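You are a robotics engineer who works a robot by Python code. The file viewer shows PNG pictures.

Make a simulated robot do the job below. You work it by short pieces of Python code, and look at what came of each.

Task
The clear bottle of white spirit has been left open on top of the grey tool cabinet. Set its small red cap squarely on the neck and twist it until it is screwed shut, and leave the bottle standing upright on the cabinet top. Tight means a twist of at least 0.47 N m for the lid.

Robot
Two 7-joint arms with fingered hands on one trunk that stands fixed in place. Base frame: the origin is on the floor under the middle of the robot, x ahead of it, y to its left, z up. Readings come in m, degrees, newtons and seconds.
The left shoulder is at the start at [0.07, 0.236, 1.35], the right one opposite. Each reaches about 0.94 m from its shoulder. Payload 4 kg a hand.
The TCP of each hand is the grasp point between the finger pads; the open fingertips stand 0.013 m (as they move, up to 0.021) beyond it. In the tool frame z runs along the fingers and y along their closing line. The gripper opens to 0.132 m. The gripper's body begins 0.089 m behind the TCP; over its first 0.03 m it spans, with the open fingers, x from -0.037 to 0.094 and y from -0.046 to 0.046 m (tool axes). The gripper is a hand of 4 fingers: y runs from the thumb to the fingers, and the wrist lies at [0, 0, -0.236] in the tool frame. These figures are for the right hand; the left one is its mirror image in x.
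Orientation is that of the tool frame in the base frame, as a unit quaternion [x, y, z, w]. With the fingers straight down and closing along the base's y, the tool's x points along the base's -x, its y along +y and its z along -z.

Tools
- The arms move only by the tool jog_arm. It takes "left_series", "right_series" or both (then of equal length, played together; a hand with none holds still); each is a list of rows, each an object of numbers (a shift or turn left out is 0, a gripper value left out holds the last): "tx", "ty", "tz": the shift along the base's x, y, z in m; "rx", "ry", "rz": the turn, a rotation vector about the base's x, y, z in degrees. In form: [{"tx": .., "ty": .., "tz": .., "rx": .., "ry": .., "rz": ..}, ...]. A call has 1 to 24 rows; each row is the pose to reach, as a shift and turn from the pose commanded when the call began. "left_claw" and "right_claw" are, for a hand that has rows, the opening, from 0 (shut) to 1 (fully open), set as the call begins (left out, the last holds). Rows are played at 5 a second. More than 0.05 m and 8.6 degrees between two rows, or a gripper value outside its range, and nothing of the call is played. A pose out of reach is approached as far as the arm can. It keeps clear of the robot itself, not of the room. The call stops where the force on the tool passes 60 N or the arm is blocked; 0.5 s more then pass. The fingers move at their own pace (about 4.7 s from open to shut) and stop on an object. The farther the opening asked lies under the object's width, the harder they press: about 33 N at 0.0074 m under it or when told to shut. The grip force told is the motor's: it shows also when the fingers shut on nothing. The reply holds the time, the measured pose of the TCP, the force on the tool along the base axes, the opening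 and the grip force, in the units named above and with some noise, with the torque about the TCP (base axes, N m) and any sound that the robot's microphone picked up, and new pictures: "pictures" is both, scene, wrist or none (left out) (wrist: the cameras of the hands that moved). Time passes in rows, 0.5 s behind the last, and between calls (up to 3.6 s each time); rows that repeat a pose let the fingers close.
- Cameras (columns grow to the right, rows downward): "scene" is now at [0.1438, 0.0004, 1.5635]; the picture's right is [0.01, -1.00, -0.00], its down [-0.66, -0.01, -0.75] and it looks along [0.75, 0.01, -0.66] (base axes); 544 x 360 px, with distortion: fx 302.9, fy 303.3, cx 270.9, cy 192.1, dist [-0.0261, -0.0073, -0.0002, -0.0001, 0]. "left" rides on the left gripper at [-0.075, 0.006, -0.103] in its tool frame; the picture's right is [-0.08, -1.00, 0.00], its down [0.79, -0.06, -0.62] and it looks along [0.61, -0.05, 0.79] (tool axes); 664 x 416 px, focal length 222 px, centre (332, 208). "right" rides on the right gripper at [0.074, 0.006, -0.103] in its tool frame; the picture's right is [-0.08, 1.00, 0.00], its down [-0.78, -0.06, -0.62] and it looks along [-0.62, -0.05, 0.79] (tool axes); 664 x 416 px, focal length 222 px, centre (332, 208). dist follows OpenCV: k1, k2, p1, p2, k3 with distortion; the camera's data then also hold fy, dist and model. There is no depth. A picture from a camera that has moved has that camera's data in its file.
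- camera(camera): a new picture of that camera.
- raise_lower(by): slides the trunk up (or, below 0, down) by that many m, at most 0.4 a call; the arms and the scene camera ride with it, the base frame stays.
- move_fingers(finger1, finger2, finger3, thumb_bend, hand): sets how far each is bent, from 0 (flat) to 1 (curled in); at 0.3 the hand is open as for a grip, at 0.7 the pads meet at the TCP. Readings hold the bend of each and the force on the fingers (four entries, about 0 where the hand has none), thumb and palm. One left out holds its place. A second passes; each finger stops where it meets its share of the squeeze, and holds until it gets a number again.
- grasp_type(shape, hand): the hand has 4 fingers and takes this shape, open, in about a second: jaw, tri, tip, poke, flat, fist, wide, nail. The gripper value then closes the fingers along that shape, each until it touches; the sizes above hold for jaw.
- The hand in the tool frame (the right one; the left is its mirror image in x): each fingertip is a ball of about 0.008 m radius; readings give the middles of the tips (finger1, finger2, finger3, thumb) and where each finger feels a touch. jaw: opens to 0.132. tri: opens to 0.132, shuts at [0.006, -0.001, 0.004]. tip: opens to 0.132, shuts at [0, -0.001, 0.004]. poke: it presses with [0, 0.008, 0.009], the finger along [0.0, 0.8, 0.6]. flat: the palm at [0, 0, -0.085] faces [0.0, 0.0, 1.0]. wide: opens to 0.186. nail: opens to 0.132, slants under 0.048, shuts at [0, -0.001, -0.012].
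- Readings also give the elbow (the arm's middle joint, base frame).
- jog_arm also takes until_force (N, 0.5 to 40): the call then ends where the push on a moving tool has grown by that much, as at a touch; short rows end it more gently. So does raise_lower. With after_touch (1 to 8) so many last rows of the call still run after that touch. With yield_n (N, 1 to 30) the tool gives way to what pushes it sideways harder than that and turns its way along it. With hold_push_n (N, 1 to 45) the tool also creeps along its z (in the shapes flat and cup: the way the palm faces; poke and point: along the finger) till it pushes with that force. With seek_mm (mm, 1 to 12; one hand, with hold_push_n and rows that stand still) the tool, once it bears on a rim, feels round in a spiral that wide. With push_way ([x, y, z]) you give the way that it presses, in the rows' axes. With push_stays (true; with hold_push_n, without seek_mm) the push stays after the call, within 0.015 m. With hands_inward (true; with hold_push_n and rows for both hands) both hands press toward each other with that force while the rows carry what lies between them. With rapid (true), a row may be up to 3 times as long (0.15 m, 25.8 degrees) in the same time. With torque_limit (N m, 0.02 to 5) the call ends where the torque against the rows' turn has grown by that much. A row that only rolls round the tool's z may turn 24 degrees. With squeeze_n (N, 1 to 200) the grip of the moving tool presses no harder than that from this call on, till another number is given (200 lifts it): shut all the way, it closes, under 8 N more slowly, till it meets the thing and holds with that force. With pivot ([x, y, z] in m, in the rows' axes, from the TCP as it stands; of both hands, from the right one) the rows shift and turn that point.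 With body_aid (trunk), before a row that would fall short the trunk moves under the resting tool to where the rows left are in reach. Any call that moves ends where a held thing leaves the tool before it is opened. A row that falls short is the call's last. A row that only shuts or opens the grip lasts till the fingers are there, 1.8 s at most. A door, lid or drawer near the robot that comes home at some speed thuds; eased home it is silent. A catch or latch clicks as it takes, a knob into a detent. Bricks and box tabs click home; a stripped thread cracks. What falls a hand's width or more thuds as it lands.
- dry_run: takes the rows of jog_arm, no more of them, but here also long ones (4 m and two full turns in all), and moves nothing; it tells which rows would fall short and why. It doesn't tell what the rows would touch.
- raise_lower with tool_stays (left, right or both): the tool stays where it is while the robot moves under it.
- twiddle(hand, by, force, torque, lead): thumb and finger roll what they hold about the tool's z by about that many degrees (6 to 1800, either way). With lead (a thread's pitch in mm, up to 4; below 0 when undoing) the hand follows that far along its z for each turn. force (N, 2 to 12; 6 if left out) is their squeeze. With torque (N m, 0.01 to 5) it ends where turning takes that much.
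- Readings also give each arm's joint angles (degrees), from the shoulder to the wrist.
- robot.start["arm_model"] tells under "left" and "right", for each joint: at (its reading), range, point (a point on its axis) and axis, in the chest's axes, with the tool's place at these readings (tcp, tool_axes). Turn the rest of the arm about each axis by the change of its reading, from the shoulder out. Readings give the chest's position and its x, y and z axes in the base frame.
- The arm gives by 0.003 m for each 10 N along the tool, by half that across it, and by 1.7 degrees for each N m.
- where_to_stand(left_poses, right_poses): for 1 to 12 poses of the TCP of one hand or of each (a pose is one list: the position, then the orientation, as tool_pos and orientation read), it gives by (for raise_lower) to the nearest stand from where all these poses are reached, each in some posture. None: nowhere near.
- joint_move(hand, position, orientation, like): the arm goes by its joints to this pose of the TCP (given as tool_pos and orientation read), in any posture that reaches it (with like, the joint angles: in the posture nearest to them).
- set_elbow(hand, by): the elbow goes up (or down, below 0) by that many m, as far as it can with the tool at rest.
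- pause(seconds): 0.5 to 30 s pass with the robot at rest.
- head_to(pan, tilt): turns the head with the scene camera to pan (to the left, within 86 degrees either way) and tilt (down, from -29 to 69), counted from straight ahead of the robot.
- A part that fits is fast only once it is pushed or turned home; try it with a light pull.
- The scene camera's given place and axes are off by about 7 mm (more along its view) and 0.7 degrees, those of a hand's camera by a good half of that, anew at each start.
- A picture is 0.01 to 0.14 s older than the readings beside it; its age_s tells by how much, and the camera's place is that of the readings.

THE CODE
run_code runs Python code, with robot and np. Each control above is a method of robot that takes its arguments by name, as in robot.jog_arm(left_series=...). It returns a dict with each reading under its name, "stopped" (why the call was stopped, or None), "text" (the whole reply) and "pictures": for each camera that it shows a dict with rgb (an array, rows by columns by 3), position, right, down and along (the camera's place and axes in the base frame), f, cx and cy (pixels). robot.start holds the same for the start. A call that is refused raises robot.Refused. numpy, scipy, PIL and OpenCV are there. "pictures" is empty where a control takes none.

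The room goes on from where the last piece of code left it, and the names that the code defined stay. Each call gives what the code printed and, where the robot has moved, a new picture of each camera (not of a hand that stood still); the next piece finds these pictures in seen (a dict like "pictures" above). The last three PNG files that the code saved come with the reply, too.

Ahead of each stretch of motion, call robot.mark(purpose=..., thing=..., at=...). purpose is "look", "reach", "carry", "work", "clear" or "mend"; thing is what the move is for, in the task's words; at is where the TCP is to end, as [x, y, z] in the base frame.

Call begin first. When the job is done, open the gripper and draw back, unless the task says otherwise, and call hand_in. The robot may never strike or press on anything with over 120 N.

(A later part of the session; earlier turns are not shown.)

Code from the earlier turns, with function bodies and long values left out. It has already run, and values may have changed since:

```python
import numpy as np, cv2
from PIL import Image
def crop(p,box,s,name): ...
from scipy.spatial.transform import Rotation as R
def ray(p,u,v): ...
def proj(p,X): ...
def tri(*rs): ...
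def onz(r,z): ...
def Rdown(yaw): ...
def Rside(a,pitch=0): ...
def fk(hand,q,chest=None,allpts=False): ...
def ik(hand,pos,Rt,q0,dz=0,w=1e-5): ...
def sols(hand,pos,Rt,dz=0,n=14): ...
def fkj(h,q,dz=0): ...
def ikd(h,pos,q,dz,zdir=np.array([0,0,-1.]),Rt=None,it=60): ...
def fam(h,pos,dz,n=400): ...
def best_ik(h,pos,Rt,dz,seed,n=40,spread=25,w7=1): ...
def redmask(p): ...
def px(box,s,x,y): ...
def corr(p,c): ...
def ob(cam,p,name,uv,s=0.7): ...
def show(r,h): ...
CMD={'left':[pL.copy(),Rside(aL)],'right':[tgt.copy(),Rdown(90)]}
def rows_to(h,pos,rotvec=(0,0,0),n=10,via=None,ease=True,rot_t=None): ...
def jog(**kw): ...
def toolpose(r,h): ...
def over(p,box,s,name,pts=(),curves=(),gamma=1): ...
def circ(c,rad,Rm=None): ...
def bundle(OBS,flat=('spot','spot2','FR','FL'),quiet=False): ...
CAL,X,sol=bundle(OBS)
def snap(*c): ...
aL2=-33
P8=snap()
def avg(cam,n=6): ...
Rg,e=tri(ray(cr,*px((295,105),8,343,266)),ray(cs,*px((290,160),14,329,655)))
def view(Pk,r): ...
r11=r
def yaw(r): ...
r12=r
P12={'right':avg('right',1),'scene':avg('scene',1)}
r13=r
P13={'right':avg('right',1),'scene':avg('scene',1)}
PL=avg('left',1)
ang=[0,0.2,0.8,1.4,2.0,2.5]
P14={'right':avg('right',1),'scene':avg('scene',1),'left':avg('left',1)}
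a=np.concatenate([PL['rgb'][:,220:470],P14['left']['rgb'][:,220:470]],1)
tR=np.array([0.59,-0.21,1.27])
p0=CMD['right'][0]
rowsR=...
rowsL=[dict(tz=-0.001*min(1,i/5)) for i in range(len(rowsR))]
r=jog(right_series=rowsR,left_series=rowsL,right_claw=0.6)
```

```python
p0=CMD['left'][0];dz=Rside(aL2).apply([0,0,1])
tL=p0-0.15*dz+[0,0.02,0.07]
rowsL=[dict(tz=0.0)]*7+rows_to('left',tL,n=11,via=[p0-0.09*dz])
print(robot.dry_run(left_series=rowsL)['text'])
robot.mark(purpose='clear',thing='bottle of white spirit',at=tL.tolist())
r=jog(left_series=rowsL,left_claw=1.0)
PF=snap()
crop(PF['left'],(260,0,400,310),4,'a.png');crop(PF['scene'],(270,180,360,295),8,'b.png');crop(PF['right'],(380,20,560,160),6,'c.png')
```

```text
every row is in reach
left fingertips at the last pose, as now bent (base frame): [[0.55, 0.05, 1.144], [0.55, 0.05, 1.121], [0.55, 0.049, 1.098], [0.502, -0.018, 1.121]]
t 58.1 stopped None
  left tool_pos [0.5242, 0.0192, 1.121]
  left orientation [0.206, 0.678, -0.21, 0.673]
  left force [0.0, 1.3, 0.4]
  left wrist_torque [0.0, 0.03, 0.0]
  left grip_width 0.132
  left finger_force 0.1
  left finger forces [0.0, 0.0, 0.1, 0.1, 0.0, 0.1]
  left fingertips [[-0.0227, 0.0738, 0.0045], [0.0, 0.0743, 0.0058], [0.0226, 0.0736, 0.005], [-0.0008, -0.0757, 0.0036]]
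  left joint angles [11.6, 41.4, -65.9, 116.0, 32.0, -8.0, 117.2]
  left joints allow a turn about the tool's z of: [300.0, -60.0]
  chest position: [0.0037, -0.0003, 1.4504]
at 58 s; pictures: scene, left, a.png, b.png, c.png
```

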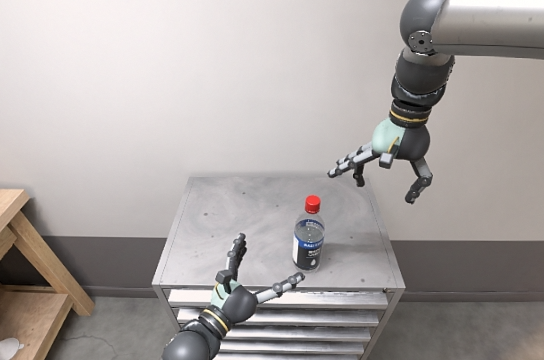

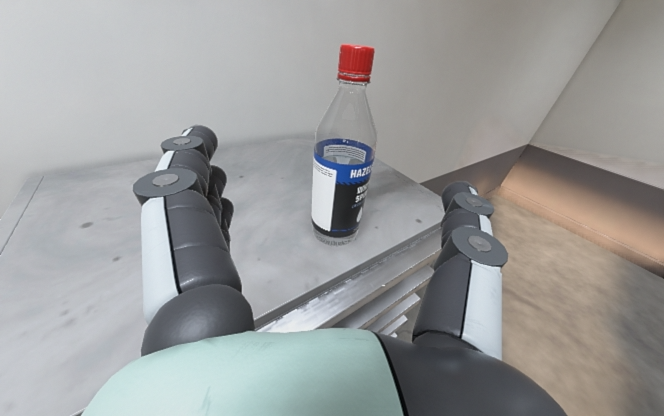

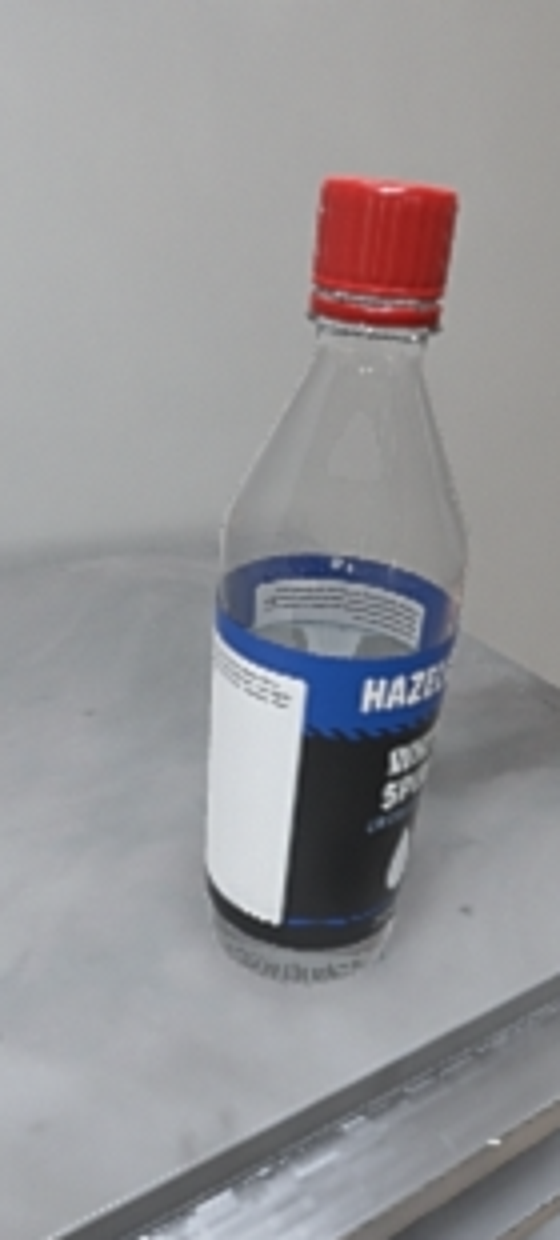

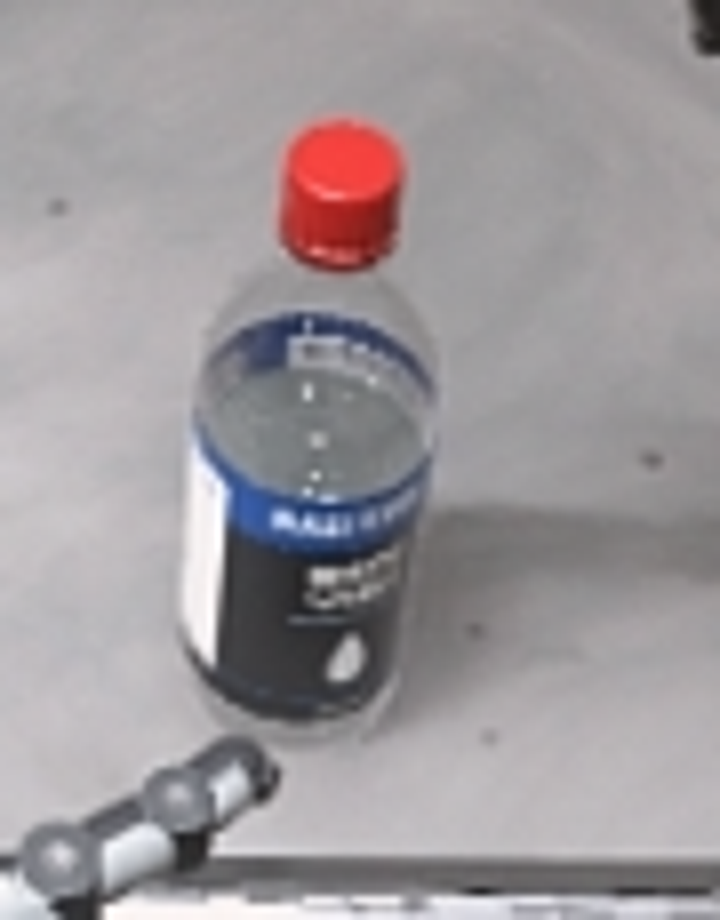

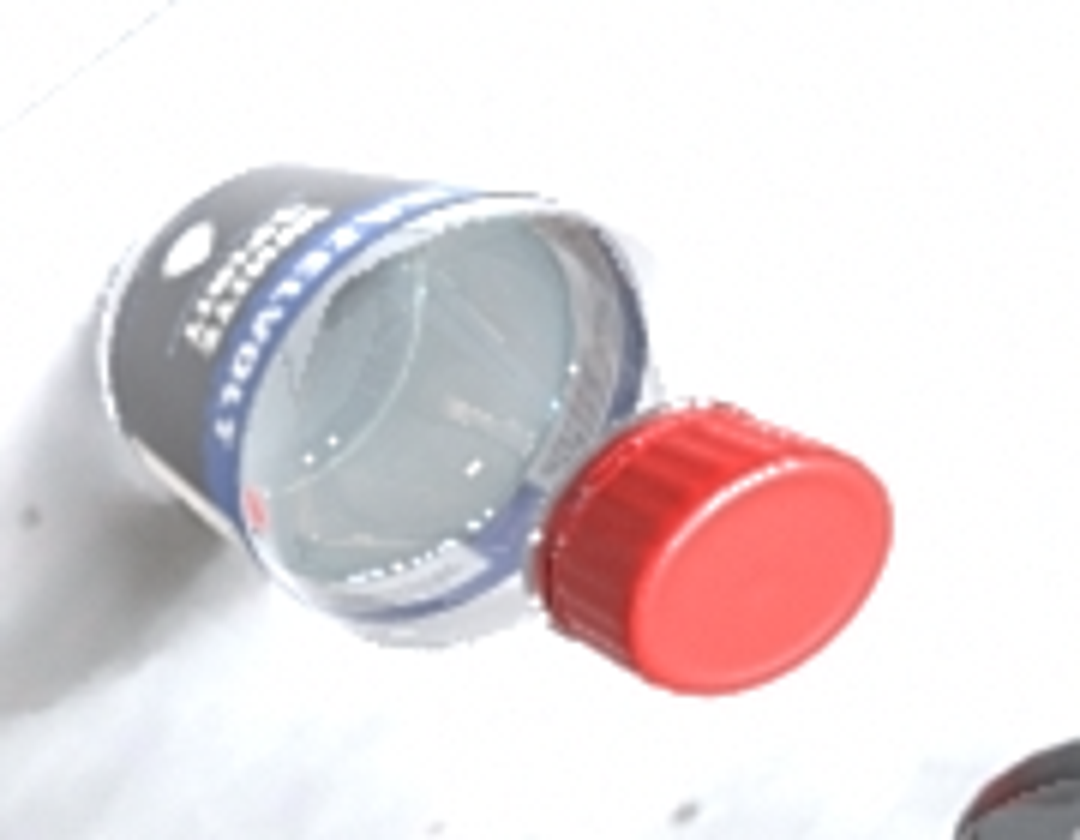

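```python
cl,cr,cs=[corr(PF[k],CAL[k]) for k in ('left','right','scene')]
T,e=tri(ray(cl,*px((260,0),4,391,188)),ray(cr,*px((380,20),6,765,572)),ray(cs,*px((270,180),8,345,160)));print('cap top',T,e)
Lb,e=tri(ray(cl,*px((260,0),4,338,606)),ray(cs,*px((270,180),8,317,405)));print('label top',Lb,e)
cv=[circ(T-[0,0,.001],.0165),circ(T-[0,0,.022],.0165),circ(np.r_[T[:2],Rg[2]],.0165),circ(np.r_[T[:2],1.0815],.0372)]
over(cl,(305,30,405,180),7,'a.png',[],cv)
over(cr,(455,70,545,150),10,'b.png',[],cv[:3])
```

```text
cap top [ 0.6429 -0.0809  1.1876] [0.0014, 0.0007, 0.0013]
label top [ 0.6412 -0.0803  1.0829] [0.0011, 0.0011]
at 58 s; pictures: a.png, b.png
```

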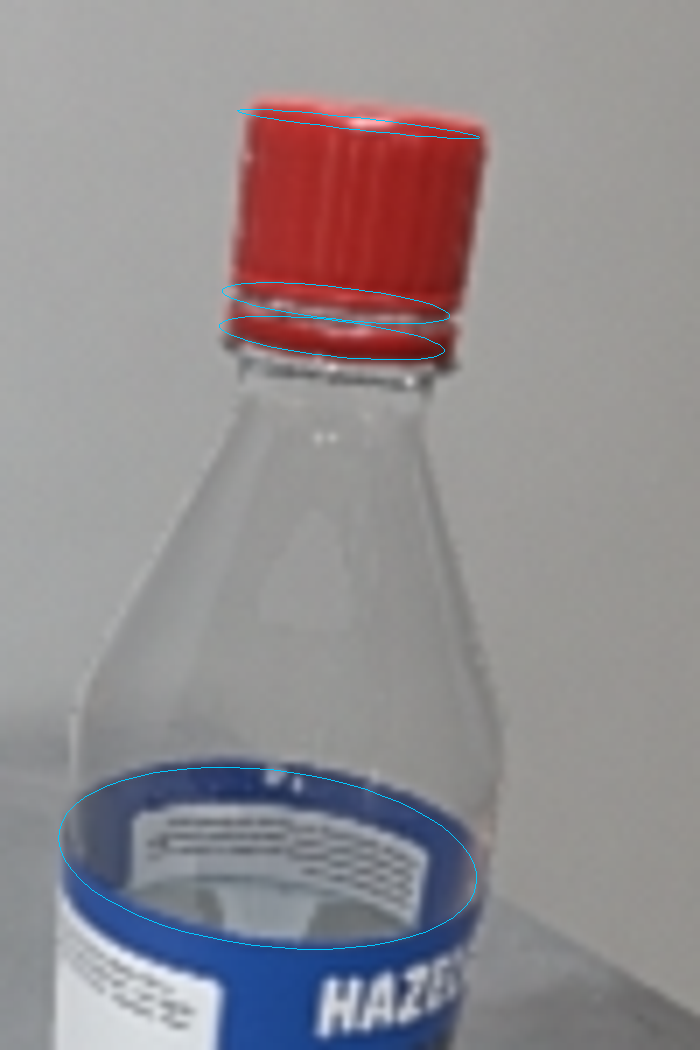

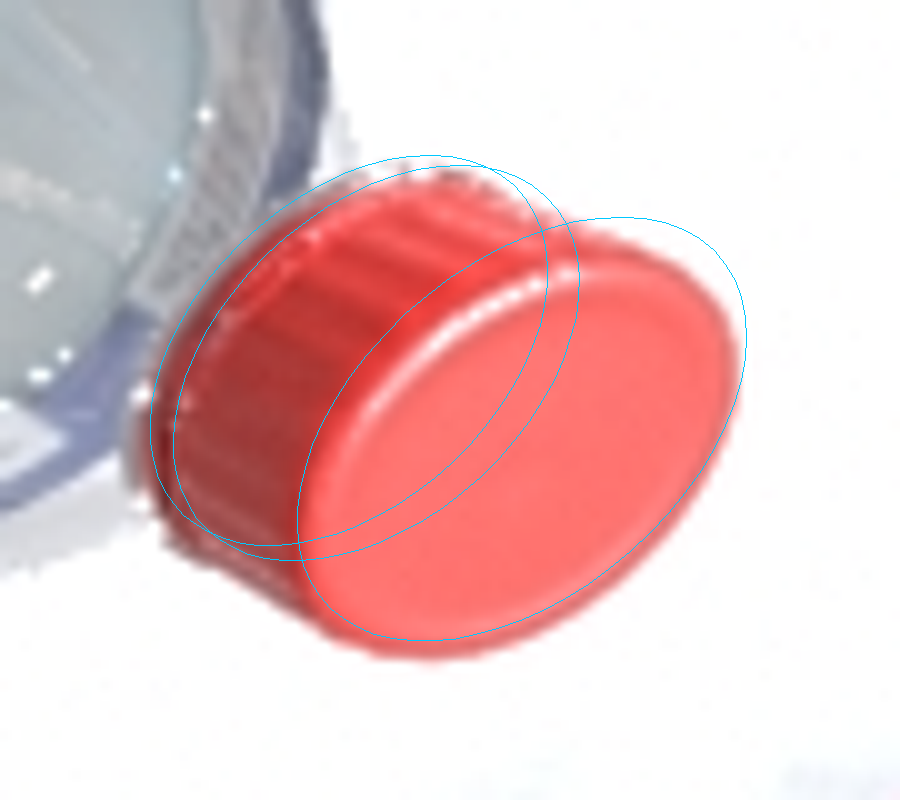

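Request:
hand_in()

```text
Handed in.
```

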